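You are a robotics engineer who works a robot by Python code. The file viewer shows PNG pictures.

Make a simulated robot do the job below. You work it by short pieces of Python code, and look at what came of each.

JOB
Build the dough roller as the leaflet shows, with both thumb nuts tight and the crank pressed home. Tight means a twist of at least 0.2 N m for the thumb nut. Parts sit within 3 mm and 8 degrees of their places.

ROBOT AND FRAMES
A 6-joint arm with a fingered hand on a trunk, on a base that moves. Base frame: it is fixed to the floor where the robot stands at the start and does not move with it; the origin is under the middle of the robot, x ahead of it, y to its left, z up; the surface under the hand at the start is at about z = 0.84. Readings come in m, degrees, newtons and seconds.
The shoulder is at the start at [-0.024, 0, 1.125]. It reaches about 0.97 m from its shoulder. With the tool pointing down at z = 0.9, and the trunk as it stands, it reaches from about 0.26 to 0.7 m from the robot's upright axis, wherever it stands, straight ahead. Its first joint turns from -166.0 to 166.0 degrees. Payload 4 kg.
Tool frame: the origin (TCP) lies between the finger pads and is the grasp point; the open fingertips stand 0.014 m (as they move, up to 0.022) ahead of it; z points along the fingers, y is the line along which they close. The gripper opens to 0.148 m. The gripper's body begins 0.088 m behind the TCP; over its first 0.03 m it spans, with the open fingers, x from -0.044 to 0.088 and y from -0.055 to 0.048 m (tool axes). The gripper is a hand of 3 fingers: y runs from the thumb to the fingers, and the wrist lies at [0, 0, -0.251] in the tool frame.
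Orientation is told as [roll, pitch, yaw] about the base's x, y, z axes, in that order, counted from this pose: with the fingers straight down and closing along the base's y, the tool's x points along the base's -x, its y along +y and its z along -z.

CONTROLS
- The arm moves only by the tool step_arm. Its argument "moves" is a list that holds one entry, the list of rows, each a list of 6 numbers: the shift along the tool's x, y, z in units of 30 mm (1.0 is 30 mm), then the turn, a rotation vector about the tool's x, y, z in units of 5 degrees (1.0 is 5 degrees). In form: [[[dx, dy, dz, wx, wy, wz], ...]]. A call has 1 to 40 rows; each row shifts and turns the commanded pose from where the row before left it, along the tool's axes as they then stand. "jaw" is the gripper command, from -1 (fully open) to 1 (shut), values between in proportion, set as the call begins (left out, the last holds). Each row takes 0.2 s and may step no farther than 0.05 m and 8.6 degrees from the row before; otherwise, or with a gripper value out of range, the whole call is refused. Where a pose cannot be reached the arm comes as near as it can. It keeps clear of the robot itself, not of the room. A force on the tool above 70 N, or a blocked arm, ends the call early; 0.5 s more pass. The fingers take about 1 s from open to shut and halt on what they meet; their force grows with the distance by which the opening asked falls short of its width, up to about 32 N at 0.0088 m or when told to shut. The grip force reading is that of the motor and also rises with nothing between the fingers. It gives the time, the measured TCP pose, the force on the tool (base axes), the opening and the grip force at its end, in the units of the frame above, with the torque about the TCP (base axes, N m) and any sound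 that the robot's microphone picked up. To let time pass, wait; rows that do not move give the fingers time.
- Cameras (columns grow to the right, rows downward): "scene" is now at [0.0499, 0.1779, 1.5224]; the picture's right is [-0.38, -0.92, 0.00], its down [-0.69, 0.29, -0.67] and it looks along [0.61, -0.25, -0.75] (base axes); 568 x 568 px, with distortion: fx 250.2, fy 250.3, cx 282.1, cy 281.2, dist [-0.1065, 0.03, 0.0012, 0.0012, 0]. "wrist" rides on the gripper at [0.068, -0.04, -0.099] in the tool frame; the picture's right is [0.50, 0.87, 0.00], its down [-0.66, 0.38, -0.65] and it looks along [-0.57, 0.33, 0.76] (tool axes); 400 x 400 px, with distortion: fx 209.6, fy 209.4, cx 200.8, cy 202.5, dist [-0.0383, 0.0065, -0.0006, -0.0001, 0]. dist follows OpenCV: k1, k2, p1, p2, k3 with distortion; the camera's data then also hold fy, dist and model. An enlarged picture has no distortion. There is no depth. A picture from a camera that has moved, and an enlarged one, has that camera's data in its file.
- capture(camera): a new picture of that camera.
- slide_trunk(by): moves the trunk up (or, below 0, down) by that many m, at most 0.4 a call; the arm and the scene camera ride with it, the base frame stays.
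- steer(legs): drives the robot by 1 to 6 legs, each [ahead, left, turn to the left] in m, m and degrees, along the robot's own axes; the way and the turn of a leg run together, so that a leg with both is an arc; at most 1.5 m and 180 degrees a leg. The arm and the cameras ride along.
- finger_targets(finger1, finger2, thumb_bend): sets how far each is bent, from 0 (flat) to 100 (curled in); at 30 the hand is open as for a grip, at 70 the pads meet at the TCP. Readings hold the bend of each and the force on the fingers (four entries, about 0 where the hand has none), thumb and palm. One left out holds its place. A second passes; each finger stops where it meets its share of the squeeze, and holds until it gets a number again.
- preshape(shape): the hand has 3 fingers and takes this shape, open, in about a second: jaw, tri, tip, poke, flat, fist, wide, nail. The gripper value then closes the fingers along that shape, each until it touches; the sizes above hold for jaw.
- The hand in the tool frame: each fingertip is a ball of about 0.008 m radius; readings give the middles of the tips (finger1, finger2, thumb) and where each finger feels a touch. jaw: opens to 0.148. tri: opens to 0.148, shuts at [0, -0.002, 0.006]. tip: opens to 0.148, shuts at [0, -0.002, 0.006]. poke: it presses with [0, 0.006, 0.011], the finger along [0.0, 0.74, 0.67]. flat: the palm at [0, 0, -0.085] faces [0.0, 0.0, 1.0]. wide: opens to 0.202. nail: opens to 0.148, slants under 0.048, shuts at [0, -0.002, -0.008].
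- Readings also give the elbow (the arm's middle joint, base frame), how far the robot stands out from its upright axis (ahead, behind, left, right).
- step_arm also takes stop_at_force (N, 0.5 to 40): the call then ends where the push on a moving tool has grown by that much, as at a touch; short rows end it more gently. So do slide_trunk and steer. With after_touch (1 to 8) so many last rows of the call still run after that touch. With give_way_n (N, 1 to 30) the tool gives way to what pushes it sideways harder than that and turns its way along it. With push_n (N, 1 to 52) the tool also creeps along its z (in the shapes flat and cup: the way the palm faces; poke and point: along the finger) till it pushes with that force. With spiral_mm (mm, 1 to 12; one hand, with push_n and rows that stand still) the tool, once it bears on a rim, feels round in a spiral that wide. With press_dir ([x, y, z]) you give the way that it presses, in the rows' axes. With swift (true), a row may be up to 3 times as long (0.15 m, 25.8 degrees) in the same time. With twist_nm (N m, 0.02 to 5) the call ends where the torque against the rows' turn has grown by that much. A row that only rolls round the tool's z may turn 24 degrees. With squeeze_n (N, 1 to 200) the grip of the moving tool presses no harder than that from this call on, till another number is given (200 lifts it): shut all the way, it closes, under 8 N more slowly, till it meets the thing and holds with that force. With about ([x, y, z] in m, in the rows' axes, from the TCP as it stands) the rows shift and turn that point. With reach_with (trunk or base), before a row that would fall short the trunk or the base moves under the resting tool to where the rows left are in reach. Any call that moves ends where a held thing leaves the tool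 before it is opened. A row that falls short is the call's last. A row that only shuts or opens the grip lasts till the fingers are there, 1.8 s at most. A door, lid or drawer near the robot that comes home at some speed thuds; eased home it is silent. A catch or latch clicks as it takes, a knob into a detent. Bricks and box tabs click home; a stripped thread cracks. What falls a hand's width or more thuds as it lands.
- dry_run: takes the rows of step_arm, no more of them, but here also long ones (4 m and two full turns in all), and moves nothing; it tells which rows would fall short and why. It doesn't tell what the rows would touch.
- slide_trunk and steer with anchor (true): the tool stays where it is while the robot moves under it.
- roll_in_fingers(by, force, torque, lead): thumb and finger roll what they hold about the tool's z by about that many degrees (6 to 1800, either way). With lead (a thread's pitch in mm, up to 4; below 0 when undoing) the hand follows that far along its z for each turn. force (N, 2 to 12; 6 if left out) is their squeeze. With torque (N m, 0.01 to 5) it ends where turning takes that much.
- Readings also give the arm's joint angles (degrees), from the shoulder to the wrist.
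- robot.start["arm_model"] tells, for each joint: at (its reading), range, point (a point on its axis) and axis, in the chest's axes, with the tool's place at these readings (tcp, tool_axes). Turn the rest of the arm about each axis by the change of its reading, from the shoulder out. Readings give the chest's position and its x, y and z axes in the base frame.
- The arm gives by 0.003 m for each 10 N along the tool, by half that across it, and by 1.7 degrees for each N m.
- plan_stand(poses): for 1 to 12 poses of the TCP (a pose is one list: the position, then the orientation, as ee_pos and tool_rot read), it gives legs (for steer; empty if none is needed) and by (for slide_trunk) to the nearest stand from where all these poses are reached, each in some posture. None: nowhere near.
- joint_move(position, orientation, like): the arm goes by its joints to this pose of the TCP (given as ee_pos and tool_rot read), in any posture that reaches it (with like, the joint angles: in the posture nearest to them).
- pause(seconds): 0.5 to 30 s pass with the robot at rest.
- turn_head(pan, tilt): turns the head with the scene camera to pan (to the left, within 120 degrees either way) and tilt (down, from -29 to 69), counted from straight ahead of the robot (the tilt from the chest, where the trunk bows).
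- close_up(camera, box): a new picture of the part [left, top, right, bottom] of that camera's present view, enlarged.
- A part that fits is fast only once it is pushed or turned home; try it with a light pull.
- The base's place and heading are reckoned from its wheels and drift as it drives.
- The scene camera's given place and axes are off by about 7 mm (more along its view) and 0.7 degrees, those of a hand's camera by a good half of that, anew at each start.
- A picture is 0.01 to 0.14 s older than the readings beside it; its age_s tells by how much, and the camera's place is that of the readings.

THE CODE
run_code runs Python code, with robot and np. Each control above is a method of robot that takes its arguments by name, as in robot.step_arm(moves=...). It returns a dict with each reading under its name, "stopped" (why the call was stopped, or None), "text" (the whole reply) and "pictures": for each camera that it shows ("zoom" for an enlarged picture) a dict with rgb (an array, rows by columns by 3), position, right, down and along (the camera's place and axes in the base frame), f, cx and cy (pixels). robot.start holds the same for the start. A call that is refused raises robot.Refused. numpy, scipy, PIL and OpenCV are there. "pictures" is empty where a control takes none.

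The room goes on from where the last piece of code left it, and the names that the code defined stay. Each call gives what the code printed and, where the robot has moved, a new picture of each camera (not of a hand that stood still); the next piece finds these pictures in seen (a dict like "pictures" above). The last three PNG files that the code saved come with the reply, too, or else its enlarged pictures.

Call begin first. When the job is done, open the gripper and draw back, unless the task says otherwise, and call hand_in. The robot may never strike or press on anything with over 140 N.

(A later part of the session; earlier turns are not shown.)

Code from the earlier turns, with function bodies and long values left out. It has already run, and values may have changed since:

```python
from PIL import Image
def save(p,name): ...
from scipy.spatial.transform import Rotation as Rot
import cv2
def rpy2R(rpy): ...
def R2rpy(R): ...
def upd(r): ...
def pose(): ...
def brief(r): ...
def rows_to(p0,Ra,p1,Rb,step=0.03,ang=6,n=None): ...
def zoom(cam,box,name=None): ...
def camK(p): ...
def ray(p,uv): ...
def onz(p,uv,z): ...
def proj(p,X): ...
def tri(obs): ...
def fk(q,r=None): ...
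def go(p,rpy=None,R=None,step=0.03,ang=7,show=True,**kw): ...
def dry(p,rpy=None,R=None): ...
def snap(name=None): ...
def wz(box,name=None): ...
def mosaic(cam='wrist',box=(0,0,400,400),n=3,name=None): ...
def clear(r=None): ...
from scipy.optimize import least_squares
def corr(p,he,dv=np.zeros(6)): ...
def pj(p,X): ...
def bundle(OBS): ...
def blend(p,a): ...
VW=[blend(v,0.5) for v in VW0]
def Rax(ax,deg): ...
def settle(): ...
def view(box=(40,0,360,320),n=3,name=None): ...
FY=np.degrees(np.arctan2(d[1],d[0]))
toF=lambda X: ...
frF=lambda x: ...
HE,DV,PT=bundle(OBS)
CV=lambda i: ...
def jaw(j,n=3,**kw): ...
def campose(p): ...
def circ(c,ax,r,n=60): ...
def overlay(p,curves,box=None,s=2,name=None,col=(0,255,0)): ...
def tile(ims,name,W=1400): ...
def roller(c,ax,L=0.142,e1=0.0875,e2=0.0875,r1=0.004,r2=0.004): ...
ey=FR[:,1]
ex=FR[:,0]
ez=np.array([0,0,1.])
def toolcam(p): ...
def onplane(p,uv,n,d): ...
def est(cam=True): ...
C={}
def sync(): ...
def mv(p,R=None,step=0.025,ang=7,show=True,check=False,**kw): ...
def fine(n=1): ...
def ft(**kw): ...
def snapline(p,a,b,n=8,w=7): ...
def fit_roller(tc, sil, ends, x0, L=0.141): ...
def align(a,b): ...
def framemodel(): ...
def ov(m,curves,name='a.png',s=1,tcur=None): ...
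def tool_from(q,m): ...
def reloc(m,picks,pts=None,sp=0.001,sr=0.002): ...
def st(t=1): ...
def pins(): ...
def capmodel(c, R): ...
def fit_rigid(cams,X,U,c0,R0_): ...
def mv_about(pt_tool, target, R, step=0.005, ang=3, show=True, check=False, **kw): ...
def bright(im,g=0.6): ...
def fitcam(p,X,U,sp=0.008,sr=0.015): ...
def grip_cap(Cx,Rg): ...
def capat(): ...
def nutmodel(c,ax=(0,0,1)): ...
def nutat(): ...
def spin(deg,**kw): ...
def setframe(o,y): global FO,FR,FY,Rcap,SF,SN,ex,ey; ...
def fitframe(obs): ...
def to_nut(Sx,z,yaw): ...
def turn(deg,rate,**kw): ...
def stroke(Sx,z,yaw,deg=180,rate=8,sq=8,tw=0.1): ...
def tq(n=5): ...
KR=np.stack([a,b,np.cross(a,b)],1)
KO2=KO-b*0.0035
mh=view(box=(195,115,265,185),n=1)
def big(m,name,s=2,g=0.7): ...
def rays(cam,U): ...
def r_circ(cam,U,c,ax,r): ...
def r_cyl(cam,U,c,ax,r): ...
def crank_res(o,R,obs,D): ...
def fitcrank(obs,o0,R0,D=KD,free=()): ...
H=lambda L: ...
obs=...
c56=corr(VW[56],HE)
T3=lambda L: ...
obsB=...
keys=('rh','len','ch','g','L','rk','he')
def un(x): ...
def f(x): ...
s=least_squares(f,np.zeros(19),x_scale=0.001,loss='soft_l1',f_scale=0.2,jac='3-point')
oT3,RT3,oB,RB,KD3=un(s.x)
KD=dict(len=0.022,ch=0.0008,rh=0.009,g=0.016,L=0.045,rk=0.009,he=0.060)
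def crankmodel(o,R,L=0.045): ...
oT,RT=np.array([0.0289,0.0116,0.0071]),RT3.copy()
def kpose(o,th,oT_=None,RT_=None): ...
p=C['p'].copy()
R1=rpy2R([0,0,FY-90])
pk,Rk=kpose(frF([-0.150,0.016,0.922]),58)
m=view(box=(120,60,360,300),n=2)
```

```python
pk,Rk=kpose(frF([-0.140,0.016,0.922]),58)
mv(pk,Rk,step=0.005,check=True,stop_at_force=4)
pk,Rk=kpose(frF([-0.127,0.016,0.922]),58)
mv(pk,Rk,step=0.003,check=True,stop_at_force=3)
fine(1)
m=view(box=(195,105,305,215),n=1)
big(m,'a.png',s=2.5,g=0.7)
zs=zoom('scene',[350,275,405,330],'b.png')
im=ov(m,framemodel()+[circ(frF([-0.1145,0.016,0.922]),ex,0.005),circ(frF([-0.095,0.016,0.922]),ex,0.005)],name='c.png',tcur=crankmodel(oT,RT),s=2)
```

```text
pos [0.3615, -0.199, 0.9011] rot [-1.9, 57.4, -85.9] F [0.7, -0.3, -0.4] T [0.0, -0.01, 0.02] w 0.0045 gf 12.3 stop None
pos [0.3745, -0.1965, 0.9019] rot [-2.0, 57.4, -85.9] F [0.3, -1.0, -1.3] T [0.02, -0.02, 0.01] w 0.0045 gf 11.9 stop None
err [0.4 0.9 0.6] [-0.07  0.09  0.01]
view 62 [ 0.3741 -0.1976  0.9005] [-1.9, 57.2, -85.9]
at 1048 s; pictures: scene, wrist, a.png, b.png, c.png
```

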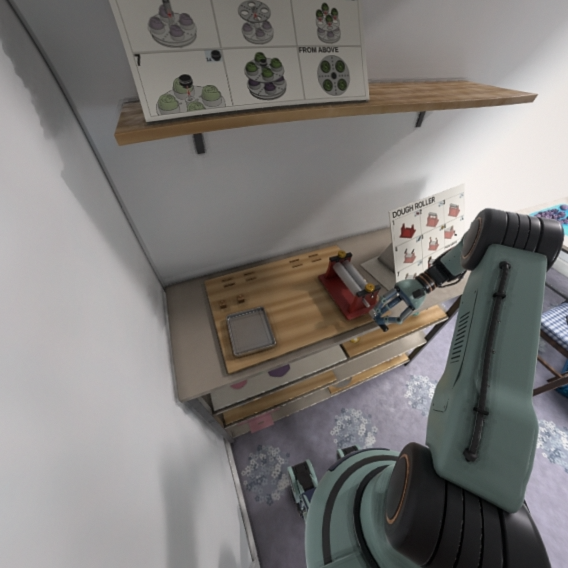

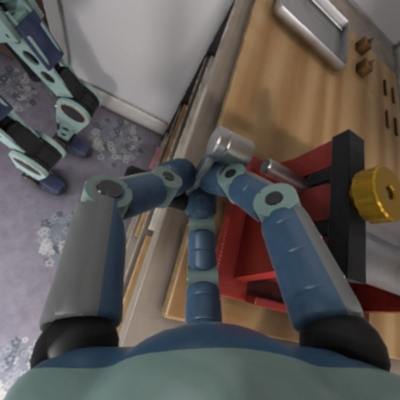

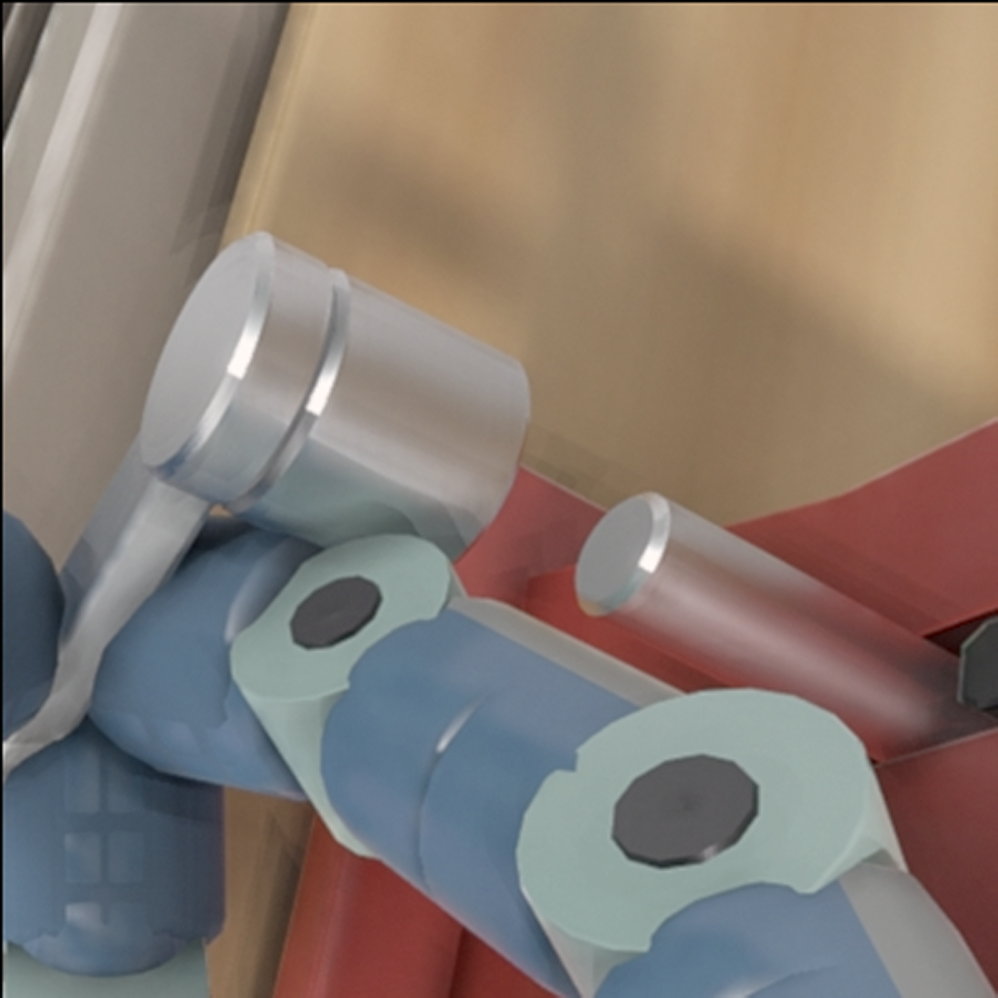

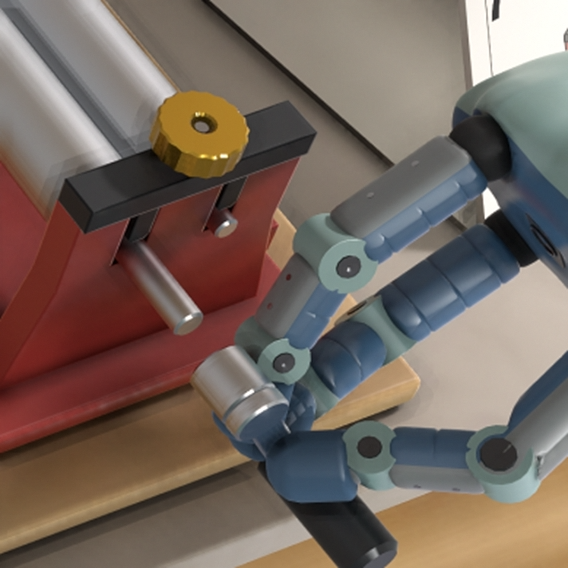

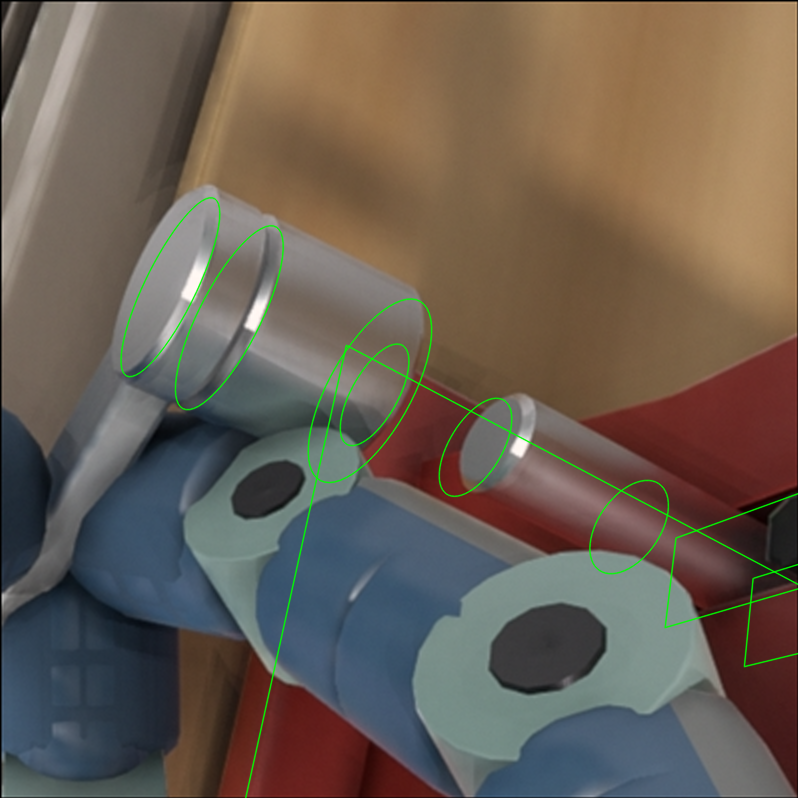

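```python
cw=corr(m,HE)
Q=lambda L:np.array(L,float)/2.5
sn=lambda p,a,b,n=5,w=4:np.array(snapline(p,a,b,n=n,w=w))
hubW=[(cw,'back_i',Q([(255,300),(232,365),(200,425),(160,467),(143,430),(155,370),(190,300),(235,250)])),
(cw,'back_o',Q([(268,315),(247,375),(215,432),(180,472)])),
(cw,'groove',Q([(335,335),(315,400),(280,460),(240,500)])),
(cw,'hub',np.r_[sn(m,*Q([(360,282),(505,355)]),w=2),Q([(250,522),(310,543)])]),
(cw,'open',Q([(529,410),(518,470),(497,518),(470,548)]))]
shW_sil=np.r_[sn(m,*Q([(680,504),(915,634)]),w=2),sn(m,*Q([(625,622),(715,682)]),n=3,w=2)]
shW_i=Q([(650,525),(640,560),(615,595),(590,604),(577,580),(590,540),(620,508)]);shW_o=Q([(668,535),(655,572),(625,605)])
shS=np.r_[sn(zs,(133,279),(168,325),w=3),sn(zs,(155,251),(195,303),w=3)]
hubS=np.r_[sn(zs,(197,388),(216,411),n=3,w=3),sn(zs,(243,351),(268,381),n=4,w=3)]
hanS=np.r_[sn(zs,(305,512),(350,563),n=4,w=4),sn(zs,(362,502),(392,538),n=4,w=4)]
tcp,Rt=m['tcp'],m['R']
tcm=toolcam(m);Rt=np.stack([cw['right'],cw['down'],cw['along']],1)@np.stack([tcm['right'],tcm['down'],tcm['along']],1).T;tcp=cw['position']-Rt@tcm['position']
o0=tcp+Rt@oT;R0_=Rt@RT;s0=frF([-0.1135,0.016,0.922])
def un(x):
    o=o0+x[:3];R=Rot.from_rotvec(x[3:6]*30).as_matrix()@R0_
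    s=s0+x[6:9];ax=ex+x[9]*30*ey+x[10]*30*ez;ax/=np.linalg.norm(ax)
    cs=dict(zs);cs['position']=zs['position']+x[11:14]
    return o,R,s,ax,cs,0.005+x[14]
def f(x):
    o,R,s,ax,cs,rs=un(x)
    rr=crank_res(o,R,hubW,KD)+[r_cyl(cw,shW_sil,s,ax,rs),r_circ(cw,shW_i,s,ax,rs-0.0008),r_circ(cw,shW_o,s+ax*0.0008,ax,rs),
      0.5*r_cyl(cs,shS,s,ax,rs),0.5*r_cyl(cs,hubS,o,R[:,0],0.009),0.3*r_cyl(cs,hanS,o+R[:,1]*0.045,R[:,0],0.009),0.5*r_circ(cs,[(188,322)],s,ax,1e-5),
      x[11:14]/0.007*0.1,x[9:11]*30/0.015*0.1,x[3:6]*30/0.05*0.1,x[6:9]/0.002*0.1,x[:3]/0.002*0.1,[x[14]/0.0005*0.1]]
    return np.concatenate(rr)
s_=least_squares(f,np.zeros(15),x_scale=0.001,loss='soft_l1',f_scale=0.2,jac='3-point')
o,R,s,ax,cs,rs=un(s_.x);print(s_.fun.round(2))
print('hub',toF(o).round(4),'a',(np.array([ex,ey,ez])@R[:,0]).round(3),'shaft',toF(s).round(4),(np.array([ex,ey,ez])@ax).round(3),'rs',rs,'cs',(s_.x[11:14]*1000).round(1))
print('oT',(Rt.T@(o-tcp)*1000).round(1),(Rt.T@R).round(3))
mod=crankmodel(o,R)+[circ(s+ax*0.0008,ax,rs),circ(s+ax*0.02,ax,rs)]
tile([overlay(cw,mod,box=[0,0,399,399],s=1.7),overlay(cs,mod,box=[80,200,420,568],s=1.9)],'a.png')
```

```text
[ 0.01  0.04  0.01  0.1   0.01  0.21  0.03  0.37  0.03  0.11  0.04  0.04  0.1   0.04  0.05  0.06  0.02  0.02  0.02 -0.02 -0.02  0.06 -0.27  0.18  0.07  0.23
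  0.08  0.13  0.13  0.08  0.04 -0.06 -1.1   0.03  0.57  0.27  0.15  0.1   0.11  0.02  0.01  0.12  0.04  0.12  0.01 -0.34 -0.34 -0.34  0.22  0.22 -0.29 -0.14
 -0.07  0.    0.03 -0.32 -0.31 -0.29 -0.59  0.08 -0.65 -0.32 -0.19 -0.24 -0.29 -0.46 -0.23 -0.25 -0.27 -0.29  0.06 -0.3   0.15  0.22 -0.06  0.09 -0.03 -0.01
  0.09 -0.01  0.02  0.07 -0.05  0.05 -0.01  0.  ]
hub [-0.1273  0.017   0.9221] a [-0.999 -0.045 -0.003] shaft [-0.1137  0.0164  0.9235] [ 1.    -0.009  0.013] rs 0.005000237495183904 cs [-20.7  10.4  15.1]
oT [29.4 10.7  8.2] [[-0.055 -0.998  0.007]
 [-0.997  0.055  0.046]
 [-0.046 -0.004 -0.999]]
at 1048 s; pictures: a.png
```

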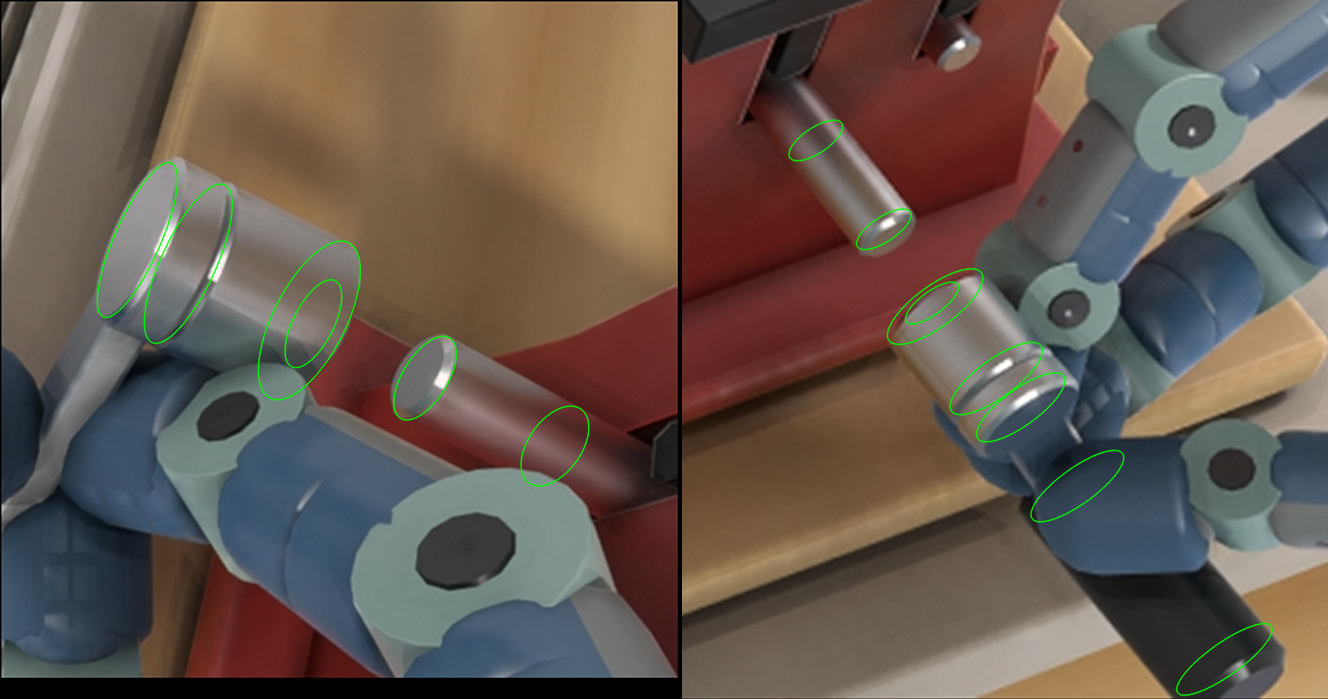

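```python
oT,RT=Rt.T@(o-tcp),Rt.T@R
Rn=Rax(ez,-2.5)@C['R']
cur=C['p']+C['R']@oT
tgt=cur+ex*0.0100+ey*(-0.0006)+ez*0.0013
mv_about(oT,tgt,Rn,step=0.002,ang=1,stop_at_force=3)
fine(1)
mh2=view(box=(195,115,265,185),n=1)
tile([cv2.resize(bright(mh['rgb'],0.7),None,fx=1.7,fy=1.7),cv2.resize(bright(mh2['rgb'],0.7),None,fx=1.7,fy=1.7)],'c.png')
m=view(box=(195,105,305,215),n=1)
big(m,'a.png',s=2.5,g=0.7)
zs=zoom('scene',[355,290,390,325],'b.png')
```

```text
pos [0.3837, -0.1973, 0.9028] rot [-1.8, 57.3, -88.1] F [0.4, -0.4, -1.3] T [-0.01, -0.03, -0.01] w 0.0045 gf 11.9 stop None
err [ 0.4 -1.2  0.5] [-0.08 -0.    0.17]
view 63 [ 0.3834 -0.1961  0.901 ] [-1.8, 57.3, -88.1]
view 64 [ 0.3834 -0.1961  0.901 ] [-1.8, 57.3, -88.1]
at 1052 s; pictures: scene, wrist, c.png, a.png, b.png
```

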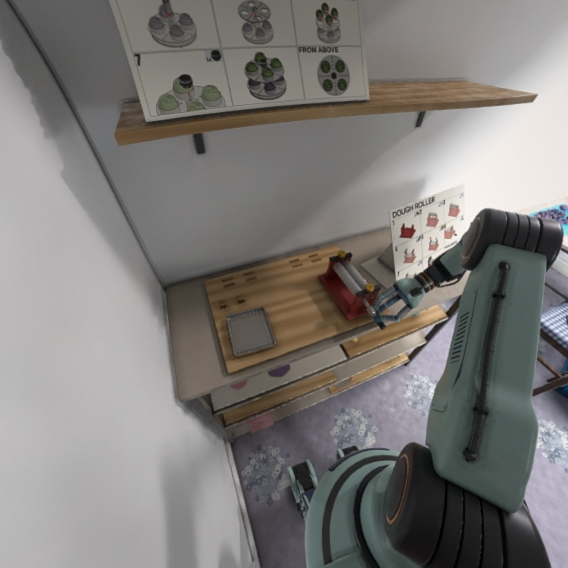

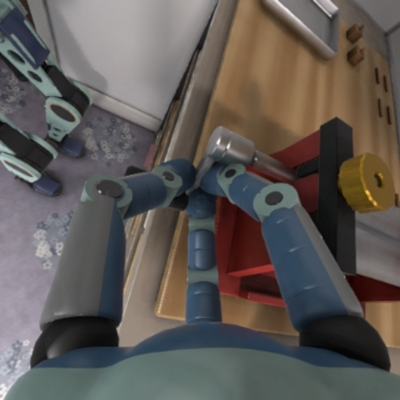

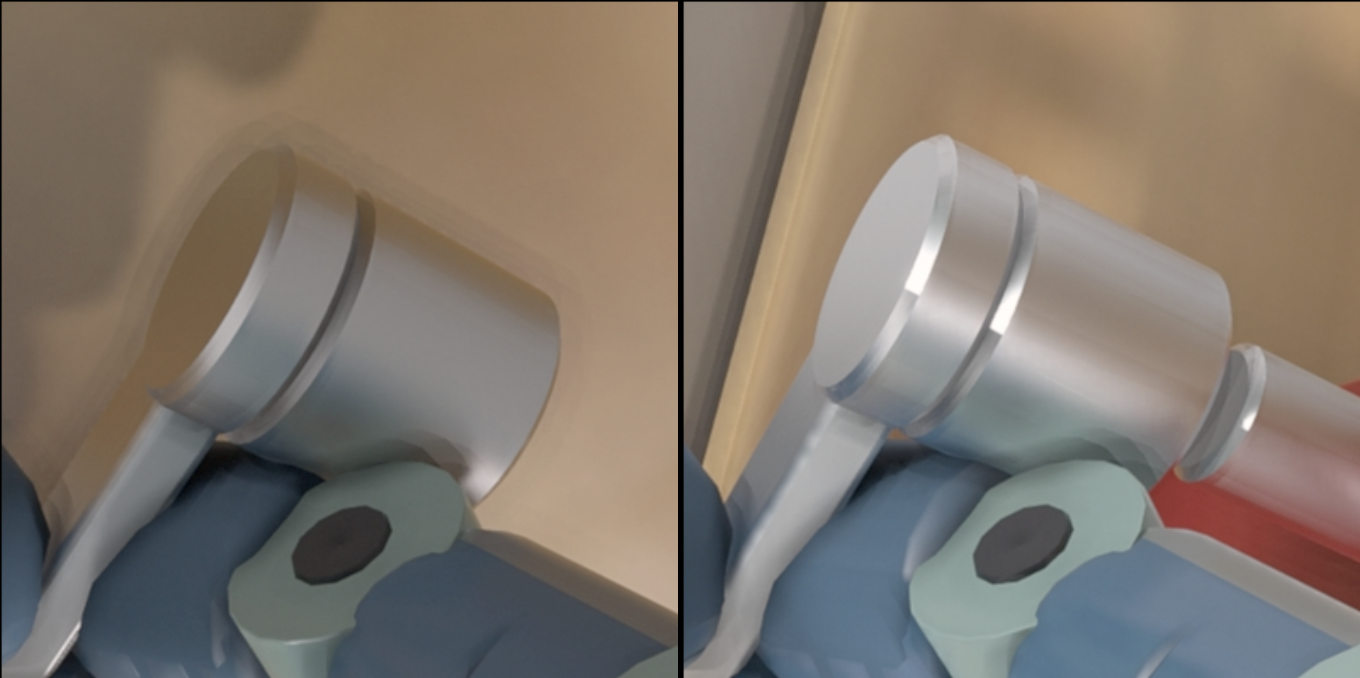

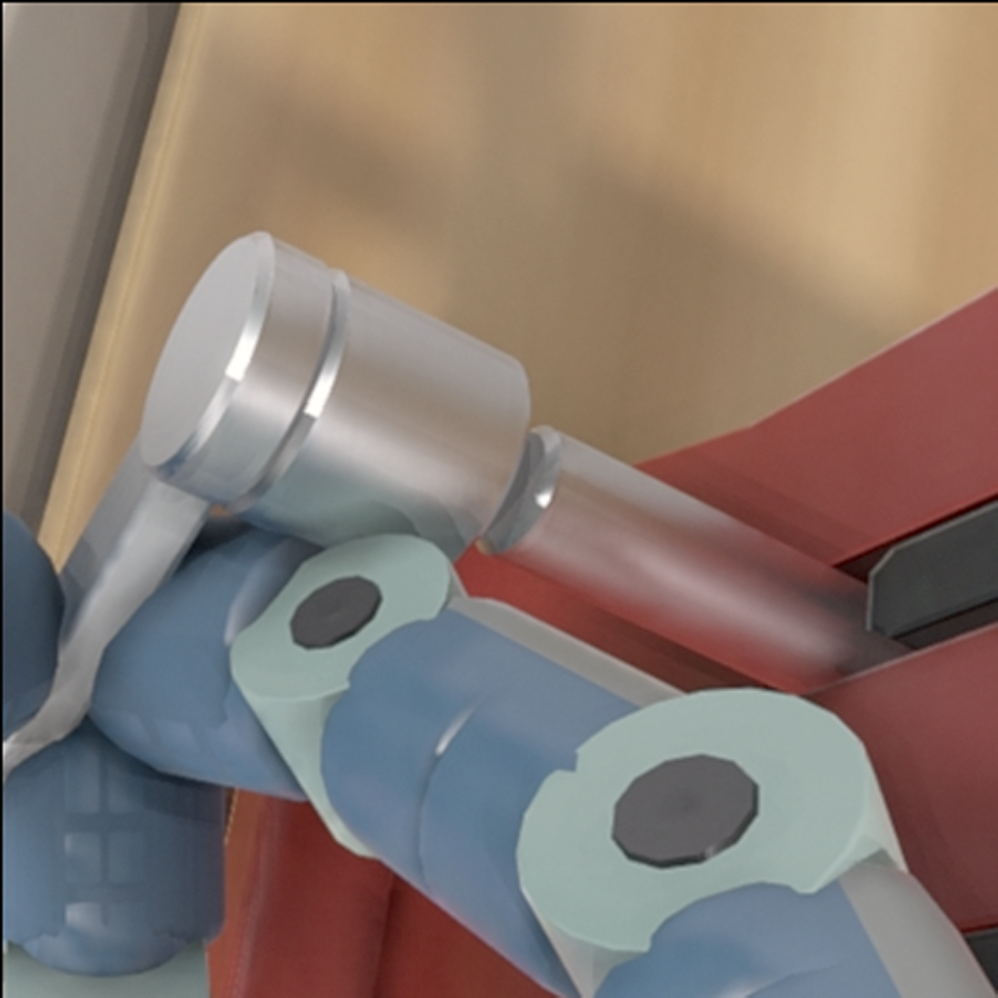

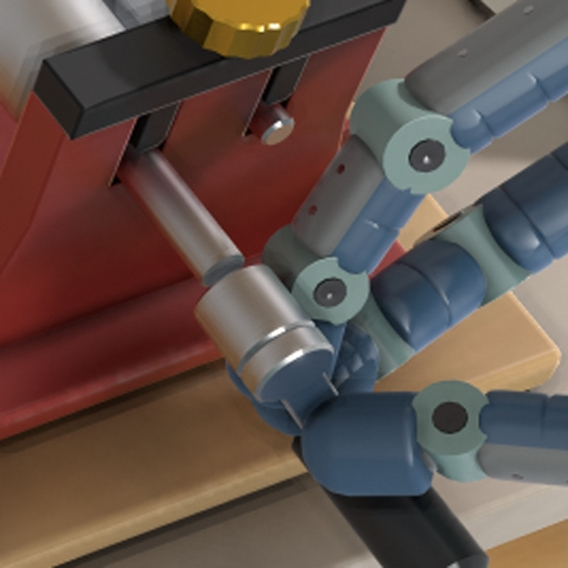

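```python
def planeN(cam,U):
    d=rays(cam,U);_,_,Vt=np.linalg.svd(d);return Vt[2]
def axisplane(cam,U1,U2):
    n1,n2=planeN(cam,U1),planeN(cam,U2)
    if n1@n2<0:n2=-n2
    nn=n1+n2;return nn/np.linalg.norm(nn)
cw=corr(m,HE);FM=np.array([ex,ey,ez])
hu=sn(m,*Q([(360,282),(505,355)]),w=2);su=sn(m,*Q([(560,432),(860,590)]),n=8,w=2);sl=sn(m,*Q([(510,561),(730,682)]),n=6,w=2)
s_l=sn(zs,(126,188),(198,280),n=6,w=4);s_r=sn(zs,(165,158),(238,249),n=6,w=4)
h_l=sn(zs,(200,318),(226,354),n=4,w=5);h_r=sn(zs,(272,270),(298,303),n=4,w=5)
tcm=toolcam(m);Rt=np.stack([cw['right'],cw['down'],cw['along']],1)@np.stack([tcm['right'],tcm['down'],tcm['along']],1).T;tcp=cw['position']-Rt@tcm['position']
o=tcp+Rt@oT;R=Rt@RT
print('hub',toF(o).round(4),(FM@R[:,0]).round(3))
print('hub upper resid',r_cyl(cw,hu,o,R[:,0],0.009).round(2))
nW=axisplane(cw,su,sl);print('wrist: n',(FM@nW).round(3),'hub centre off shaft plane mm',((o-cw['position'])@nW*1000).round(2),'angle',np.degrees(R[:,0]@nW).round(2))
print('shaft as coaxial resid',r_cyl(cw,su,o,R[:,0],0.005).round(2),r_cyl(cw,sl,o,R[:,0],0.005).round(2))
nS=axisplane(zs,s_l,s_r);D=np.linalg.norm(o-zs['position'])
print('scene n',(FM@nS).round(3),'hub edges',(rays(zs,h_l)@nS*D*1000).round(2),(rays(zs,h_r)@nS*D*1000).round(2),'shaft',(rays(zs,s_l)@nS*D*1000).round(2),(rays(zs,s_r)@nS*D*1000).round(2))
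im=cv2.resize(bright(zs['rgb'],0.7),None,fx=2,fy=2,interpolation=cv2.INTER_CUBIC)
for u in np.r_[s_l,s_r,h_l,h_r]: cv2.circle(im,tuple(int(v) for v in u*2+0.5),2,(0,255,0),-1)
Image.fromarray(im[200:900,150:850]).save('a.png')
```

```text
hub [-0.1172  0.0164  0.9221] [-1.    -0.004 -0.004]
hub upper resid [0.02 0.02 0.02 0.02 0.02]
wrist: n [-0.047 -0.783 -0.62 ] hub centre off shaft plane mm 1.56 angle 3.03
shaft as coaxial resid [0.86 0.9  0.85 0.88 0.79 0.68 0.58 0.1 ] [-1.23 -1.04 -0.65 -0.45 -0.15  0.94]
scene n [-0.027  0.822 -0.569] hub edges [10.8  11.1  10.86 11.66] [-6.9  -6.81 -6.72 -6.67] shaft [4.81 4.21 4.36 4.51 4.67 4.82] [-4.36 -4.25 -4.89 -4.78 -4.62 -4.46]
at 1052 s; pictures: a.png
```

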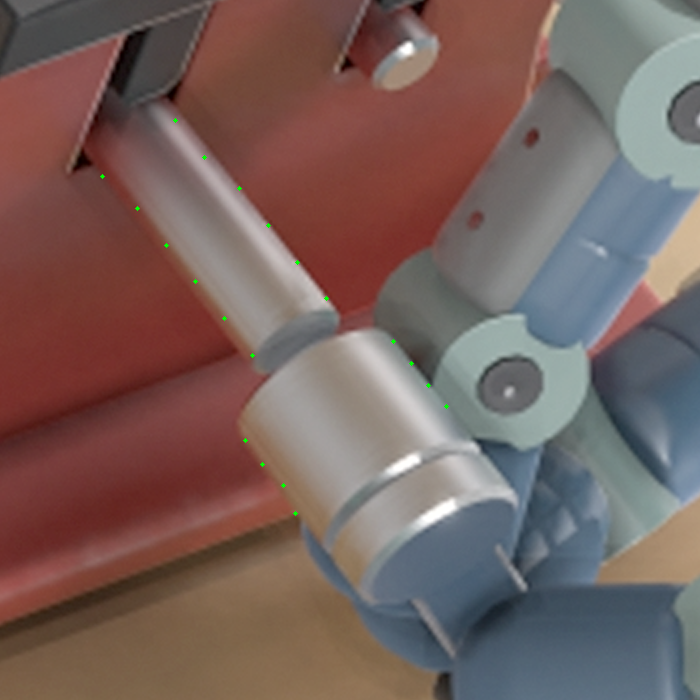

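```python
mv(C['p']+ez*0.0024-ey*0.0007+ex*0.0005,C['R'],step=0.001)
settle()
def hubcheck():
    global m,zs
    m=view(box=(195,105,305,215),n=1)
    zs=zoom('scene',[355,290,390,325])
    im=cv2.resize(bright(zs['rgb'],0.7),None,fx=2,fy=2,interpolation=cv2.INTER_CUBIC)
    Image.fromarray(im[150:1000,100:950]).save('b.png');big(m,'a.png',s=2.5,g=0.7)
hubcheck()
```

```text
pos [0.3841, -0.1959, 0.9036] rot [-1.7, 57.3, -88.1] F [-0.2, -0.7, -0.8] T [-0.01, -0.03, 0.0] w 0.0045 gf 12.3 stop None
view 65 [ 0.3841 -0.196   0.9034] [-1.8, 57.4, -88.1]
at 1054 s; pictures: scene, wrist, b.png, a.png
```

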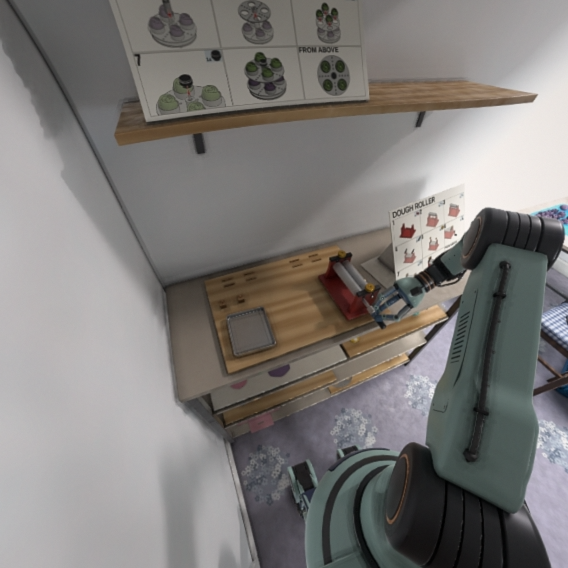

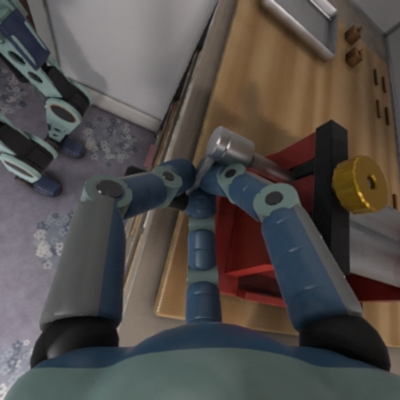

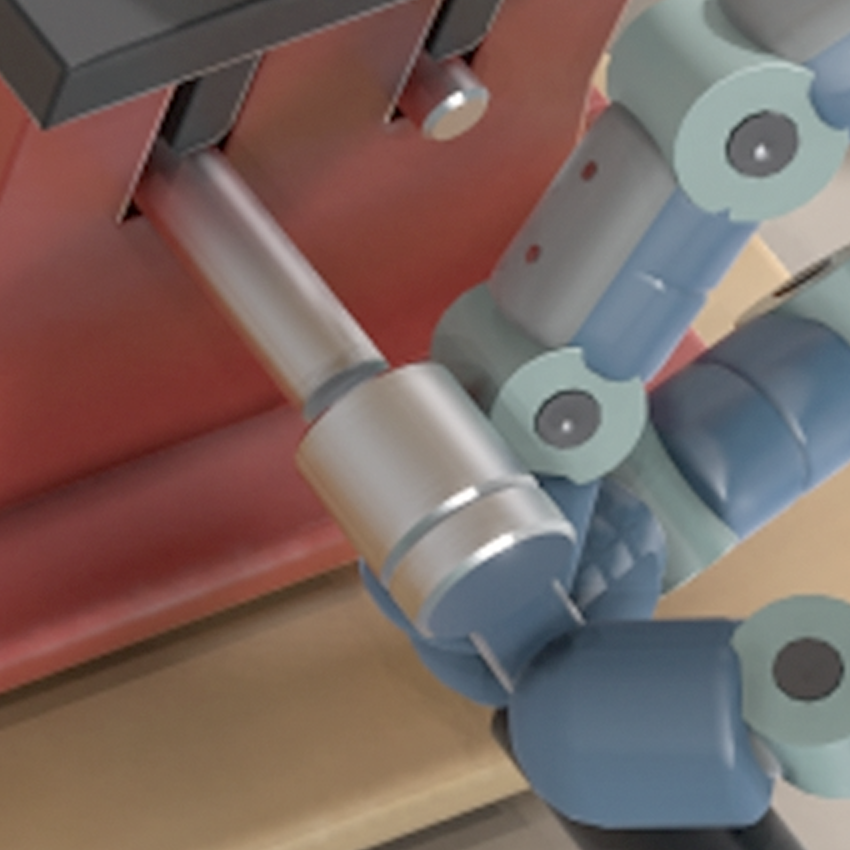

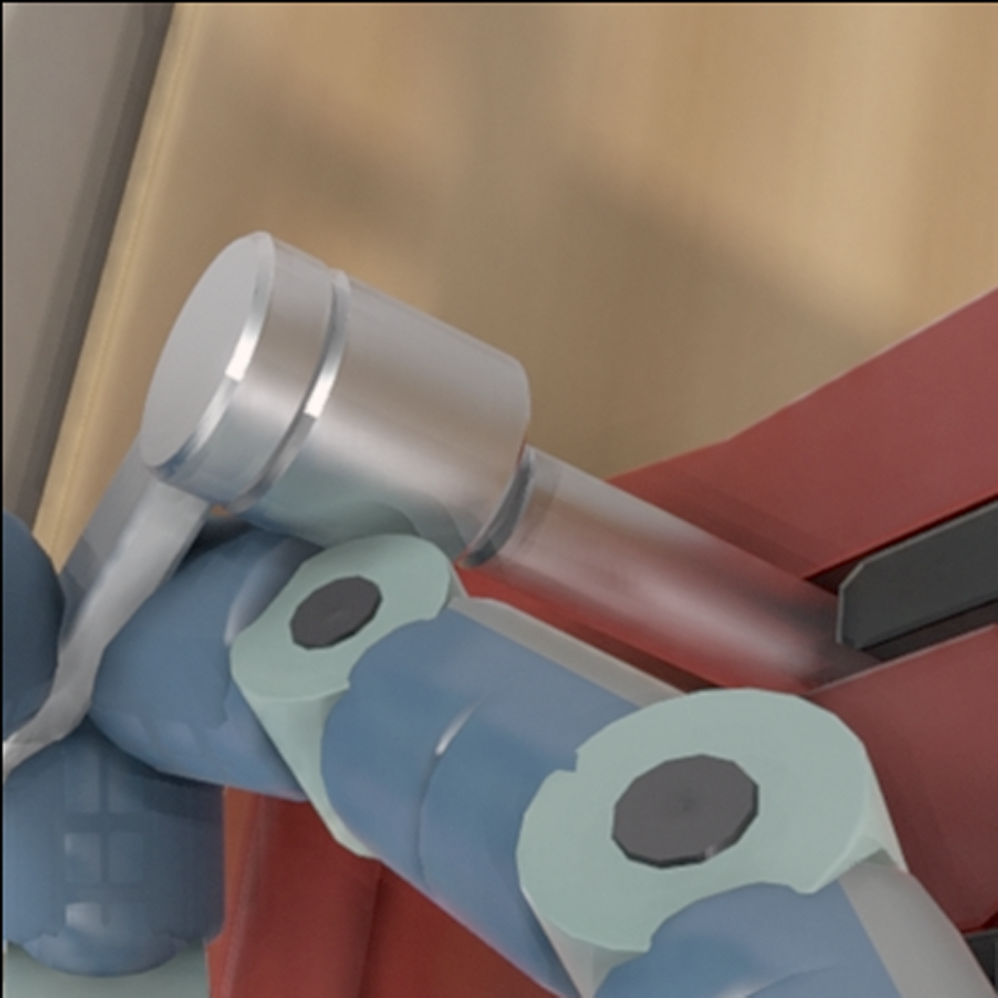

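```python
cw=corr(m,HE)
su=sn(m,*Q([(545,454),(790,584)]),n=8,w=3);sl=sn(m,*Q([(490,575),(680,682)]),n=6,w=2)
s_l=sn(zs,(126,188),(198,280),n=6,w=4);s_r=sn(zs,(165,158),(238,249),n=6,w=4)
h_l=sn(zs,(204,314),(230,350),n=4,w=5);h_r=sn(zs,(277,265),(303,298),n=4,w=5)
Rt=np.stack([cw['right'],cw['down'],cw['along']],1)@np.stack([tcm['right'],tcm['down'],tcm['along']],1).T;tcp=cw['position']-Rt@tcm['position']
o=tcp+Rt@oT;R=Rt@RT
print('hub',toF(o).round(4),(FM@R[:,0]).round(3))
print('shaft as coaxial resid',r_cyl(cw,su,o,R[:,0],0.005).round(2),r_cyl(cw,sl,o,R[:,0],0.005).round(2))
nS=axisplane(zs,s_l,s_r)
print('scene n',(FM@nS).round(3),'hub edges',(rays(zs,h_l)@nS*D*1000).round(2),(rays(zs,h_r)@nS*D*1000).round(2),'shaft',(rays(zs,s_l)@nS*D*1000).round(2),(rays(zs,s_r)@nS*D*1000).round(2))
```

```text
hub [-0.1168  0.0168  0.9244] [-1.    -0.004 -0.004]
shaft as coaxial resid [-0.89 -0.9  -0.92 -0.94 -0.95 -1.01 -1.12 -1.24] [0.67 0.51 1.09 1.12 2.19 2.52]
scene n [-0.028  0.822 -0.569] hub edges [ 9.2   9.36  9.36 10.42] [-8.47 -8.42 -8.28 -7.09] shaft [4.85 4.2  4.36 4.52 4.68 4.84] [-4.38 -4.26 -4.9  -4.78 -4.61 -4.5 ]
at 1054 s; pictures: none, as the robot has not moved
```

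```python
mv(C['p']-ez*0.0003-ey*0.0007+ex*0.001,C['R'],step=0.001)
P0=C['p'].copy();R0k=C['R'].copy()
r=mv(P0+ex*0.006,C['R'],step=0.001,stop_at_force=2.5); print(r.get('sound'))
st(0.6)
print(toF(C['p']+C['R']@oT))
hubcheck()
```

```text
pos [0.3847, -0.1965, 0.9036] rot [-1.8, 57.4, -88.1] F [1.0, 0.8, -1.2] T [-0.01, 0.0, -0.02] w 0.0045 gf 11.7 stop None
pos [0.3908, -0.1957, 0.9038] rot [-1.8, 57.3, -88.5] F [0.3, 0.1, -1.5] T [0.01, -0.02, 0.0] w 0.0046 gf 11.7 stop None
None
F [-0.19, -0.32, -0.61] T [0.0, -0.02, -0.01] ff [0.0, 0.1, 0.0, 0.0, 10.3, 0.0] touch [None, None, [-0.0003, -0.0093, 0.0056]] tips [[0.0055, -0.0001, 0.0055], [-0.0049, 0.0012, 0.0056], [0.0003, -0.0149, 0.0051]] [71.0, 71.0, 66.0]
[-0.1103  0.0152  0.9253]
view 66 [ 0.3906 -0.1958  0.9038] [-1.8, 57.3, -88.5]
at 1057 s; pictures: scene, wrist, b.png, a.png
```

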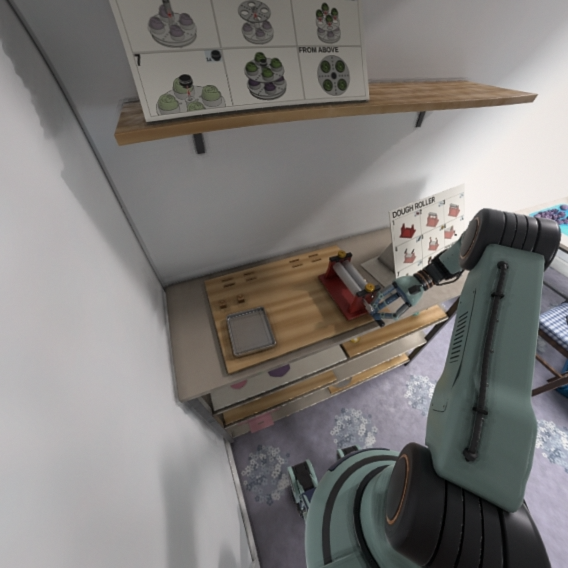

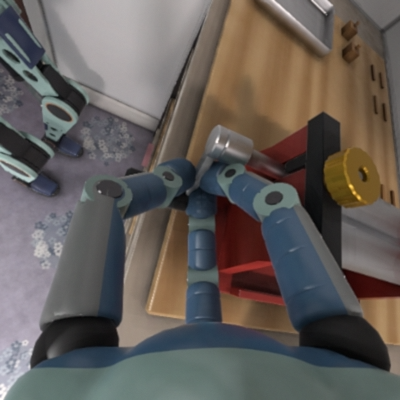

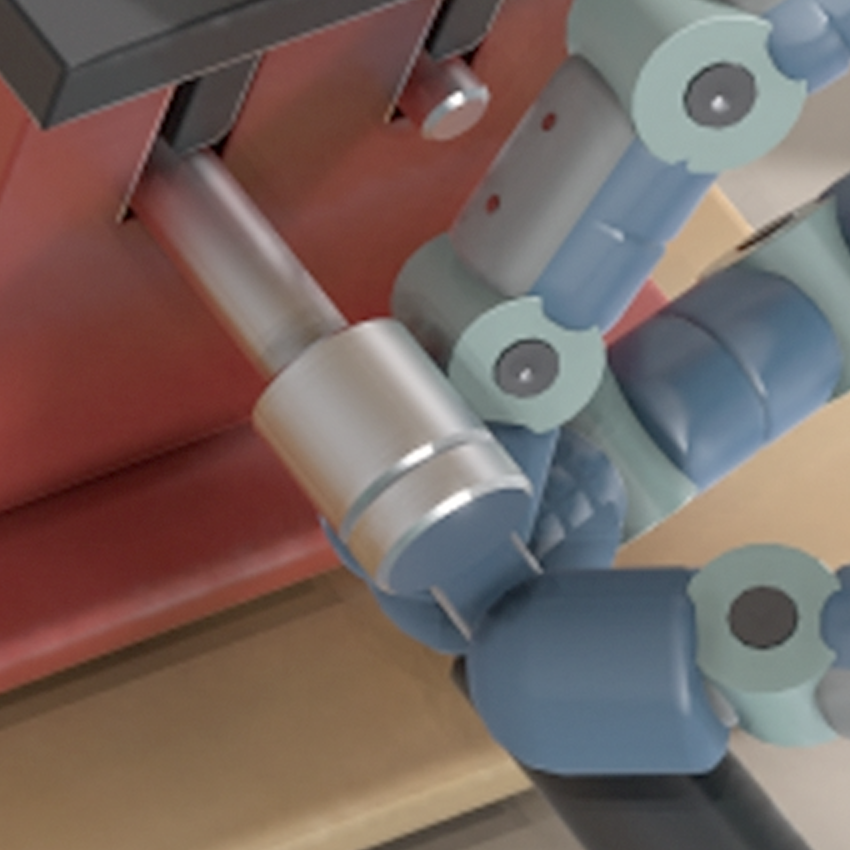

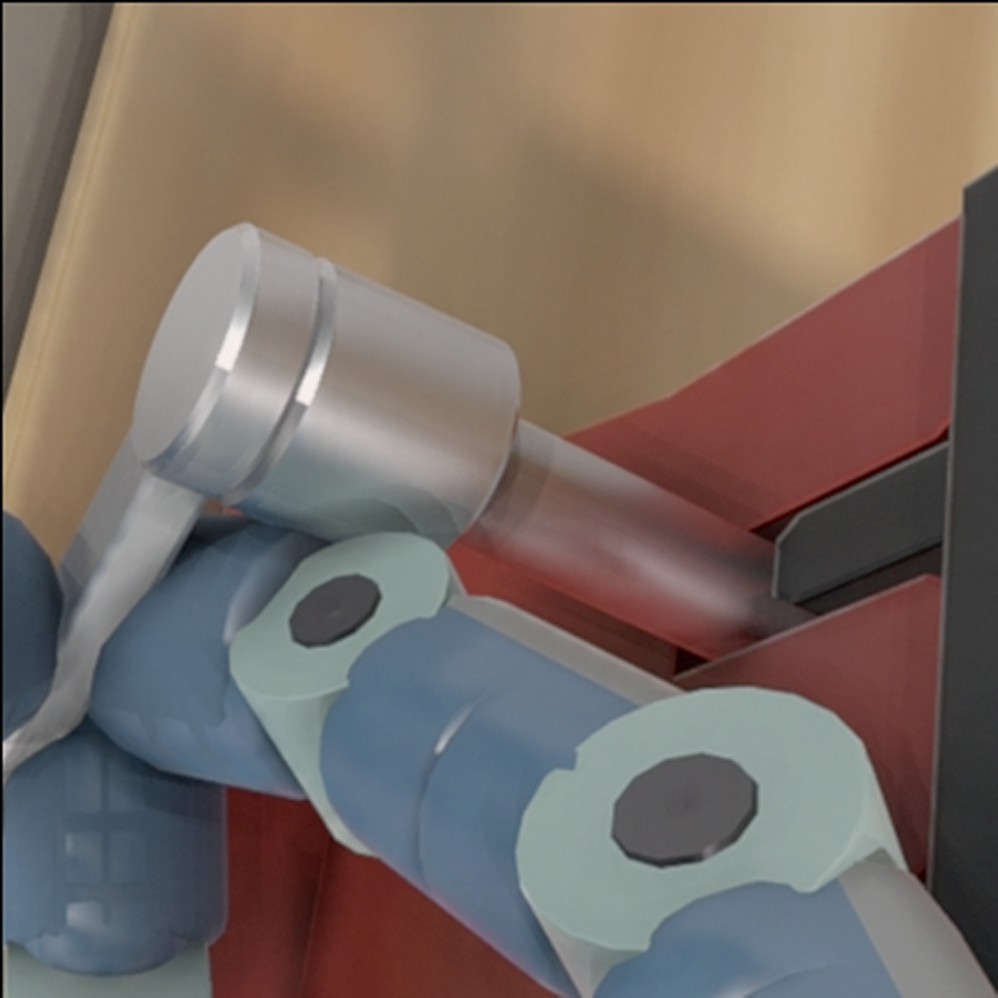

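```python
zA=zoom('scene',[335,255,395,315])
r=mv(P0+ex*0.010,R0k,step=0.001,stop_at_force=3); print(r.get('sound'))
st(0.6)
print(toF(C['p']+C['R']@oT))
hubcheck()
zB=zoom('scene',[335,255,395,315]);tile([zA['rgb'],zB['rgb']],'c.png')
```

```text
pos [0.3952, -0.1958, 0.9043] rot [-1.8, 57.3, -88.5] F [-0.2, -0.4, -1.7] T [0.0, 0.0, 0.01] w 0.0046 gf 12.4 stop None
None
F [-0.65, -0.14, -1.25] T [-0.01, 0.0, 0.02] ff [0.1, 0.1, 0.0, 0.0, 10.4, 0.0] touch [None, None, [-0.0003, -0.0089, 0.0047]] tips [[0.0055, -0.0001, 0.0055], [-0.0049, 0.0012, 0.0056], [0.0003, -0.0149, 0.0051]] [71.0, 71.0, 66.0]
[-0.1063  0.0152  0.9253]
view 67 [ 0.3952 -0.1957  0.904 ] [-1.8, 57.3, -88.6]
at 1059 s; pictures: scene, wrist, b.png, a.png, c.png
```

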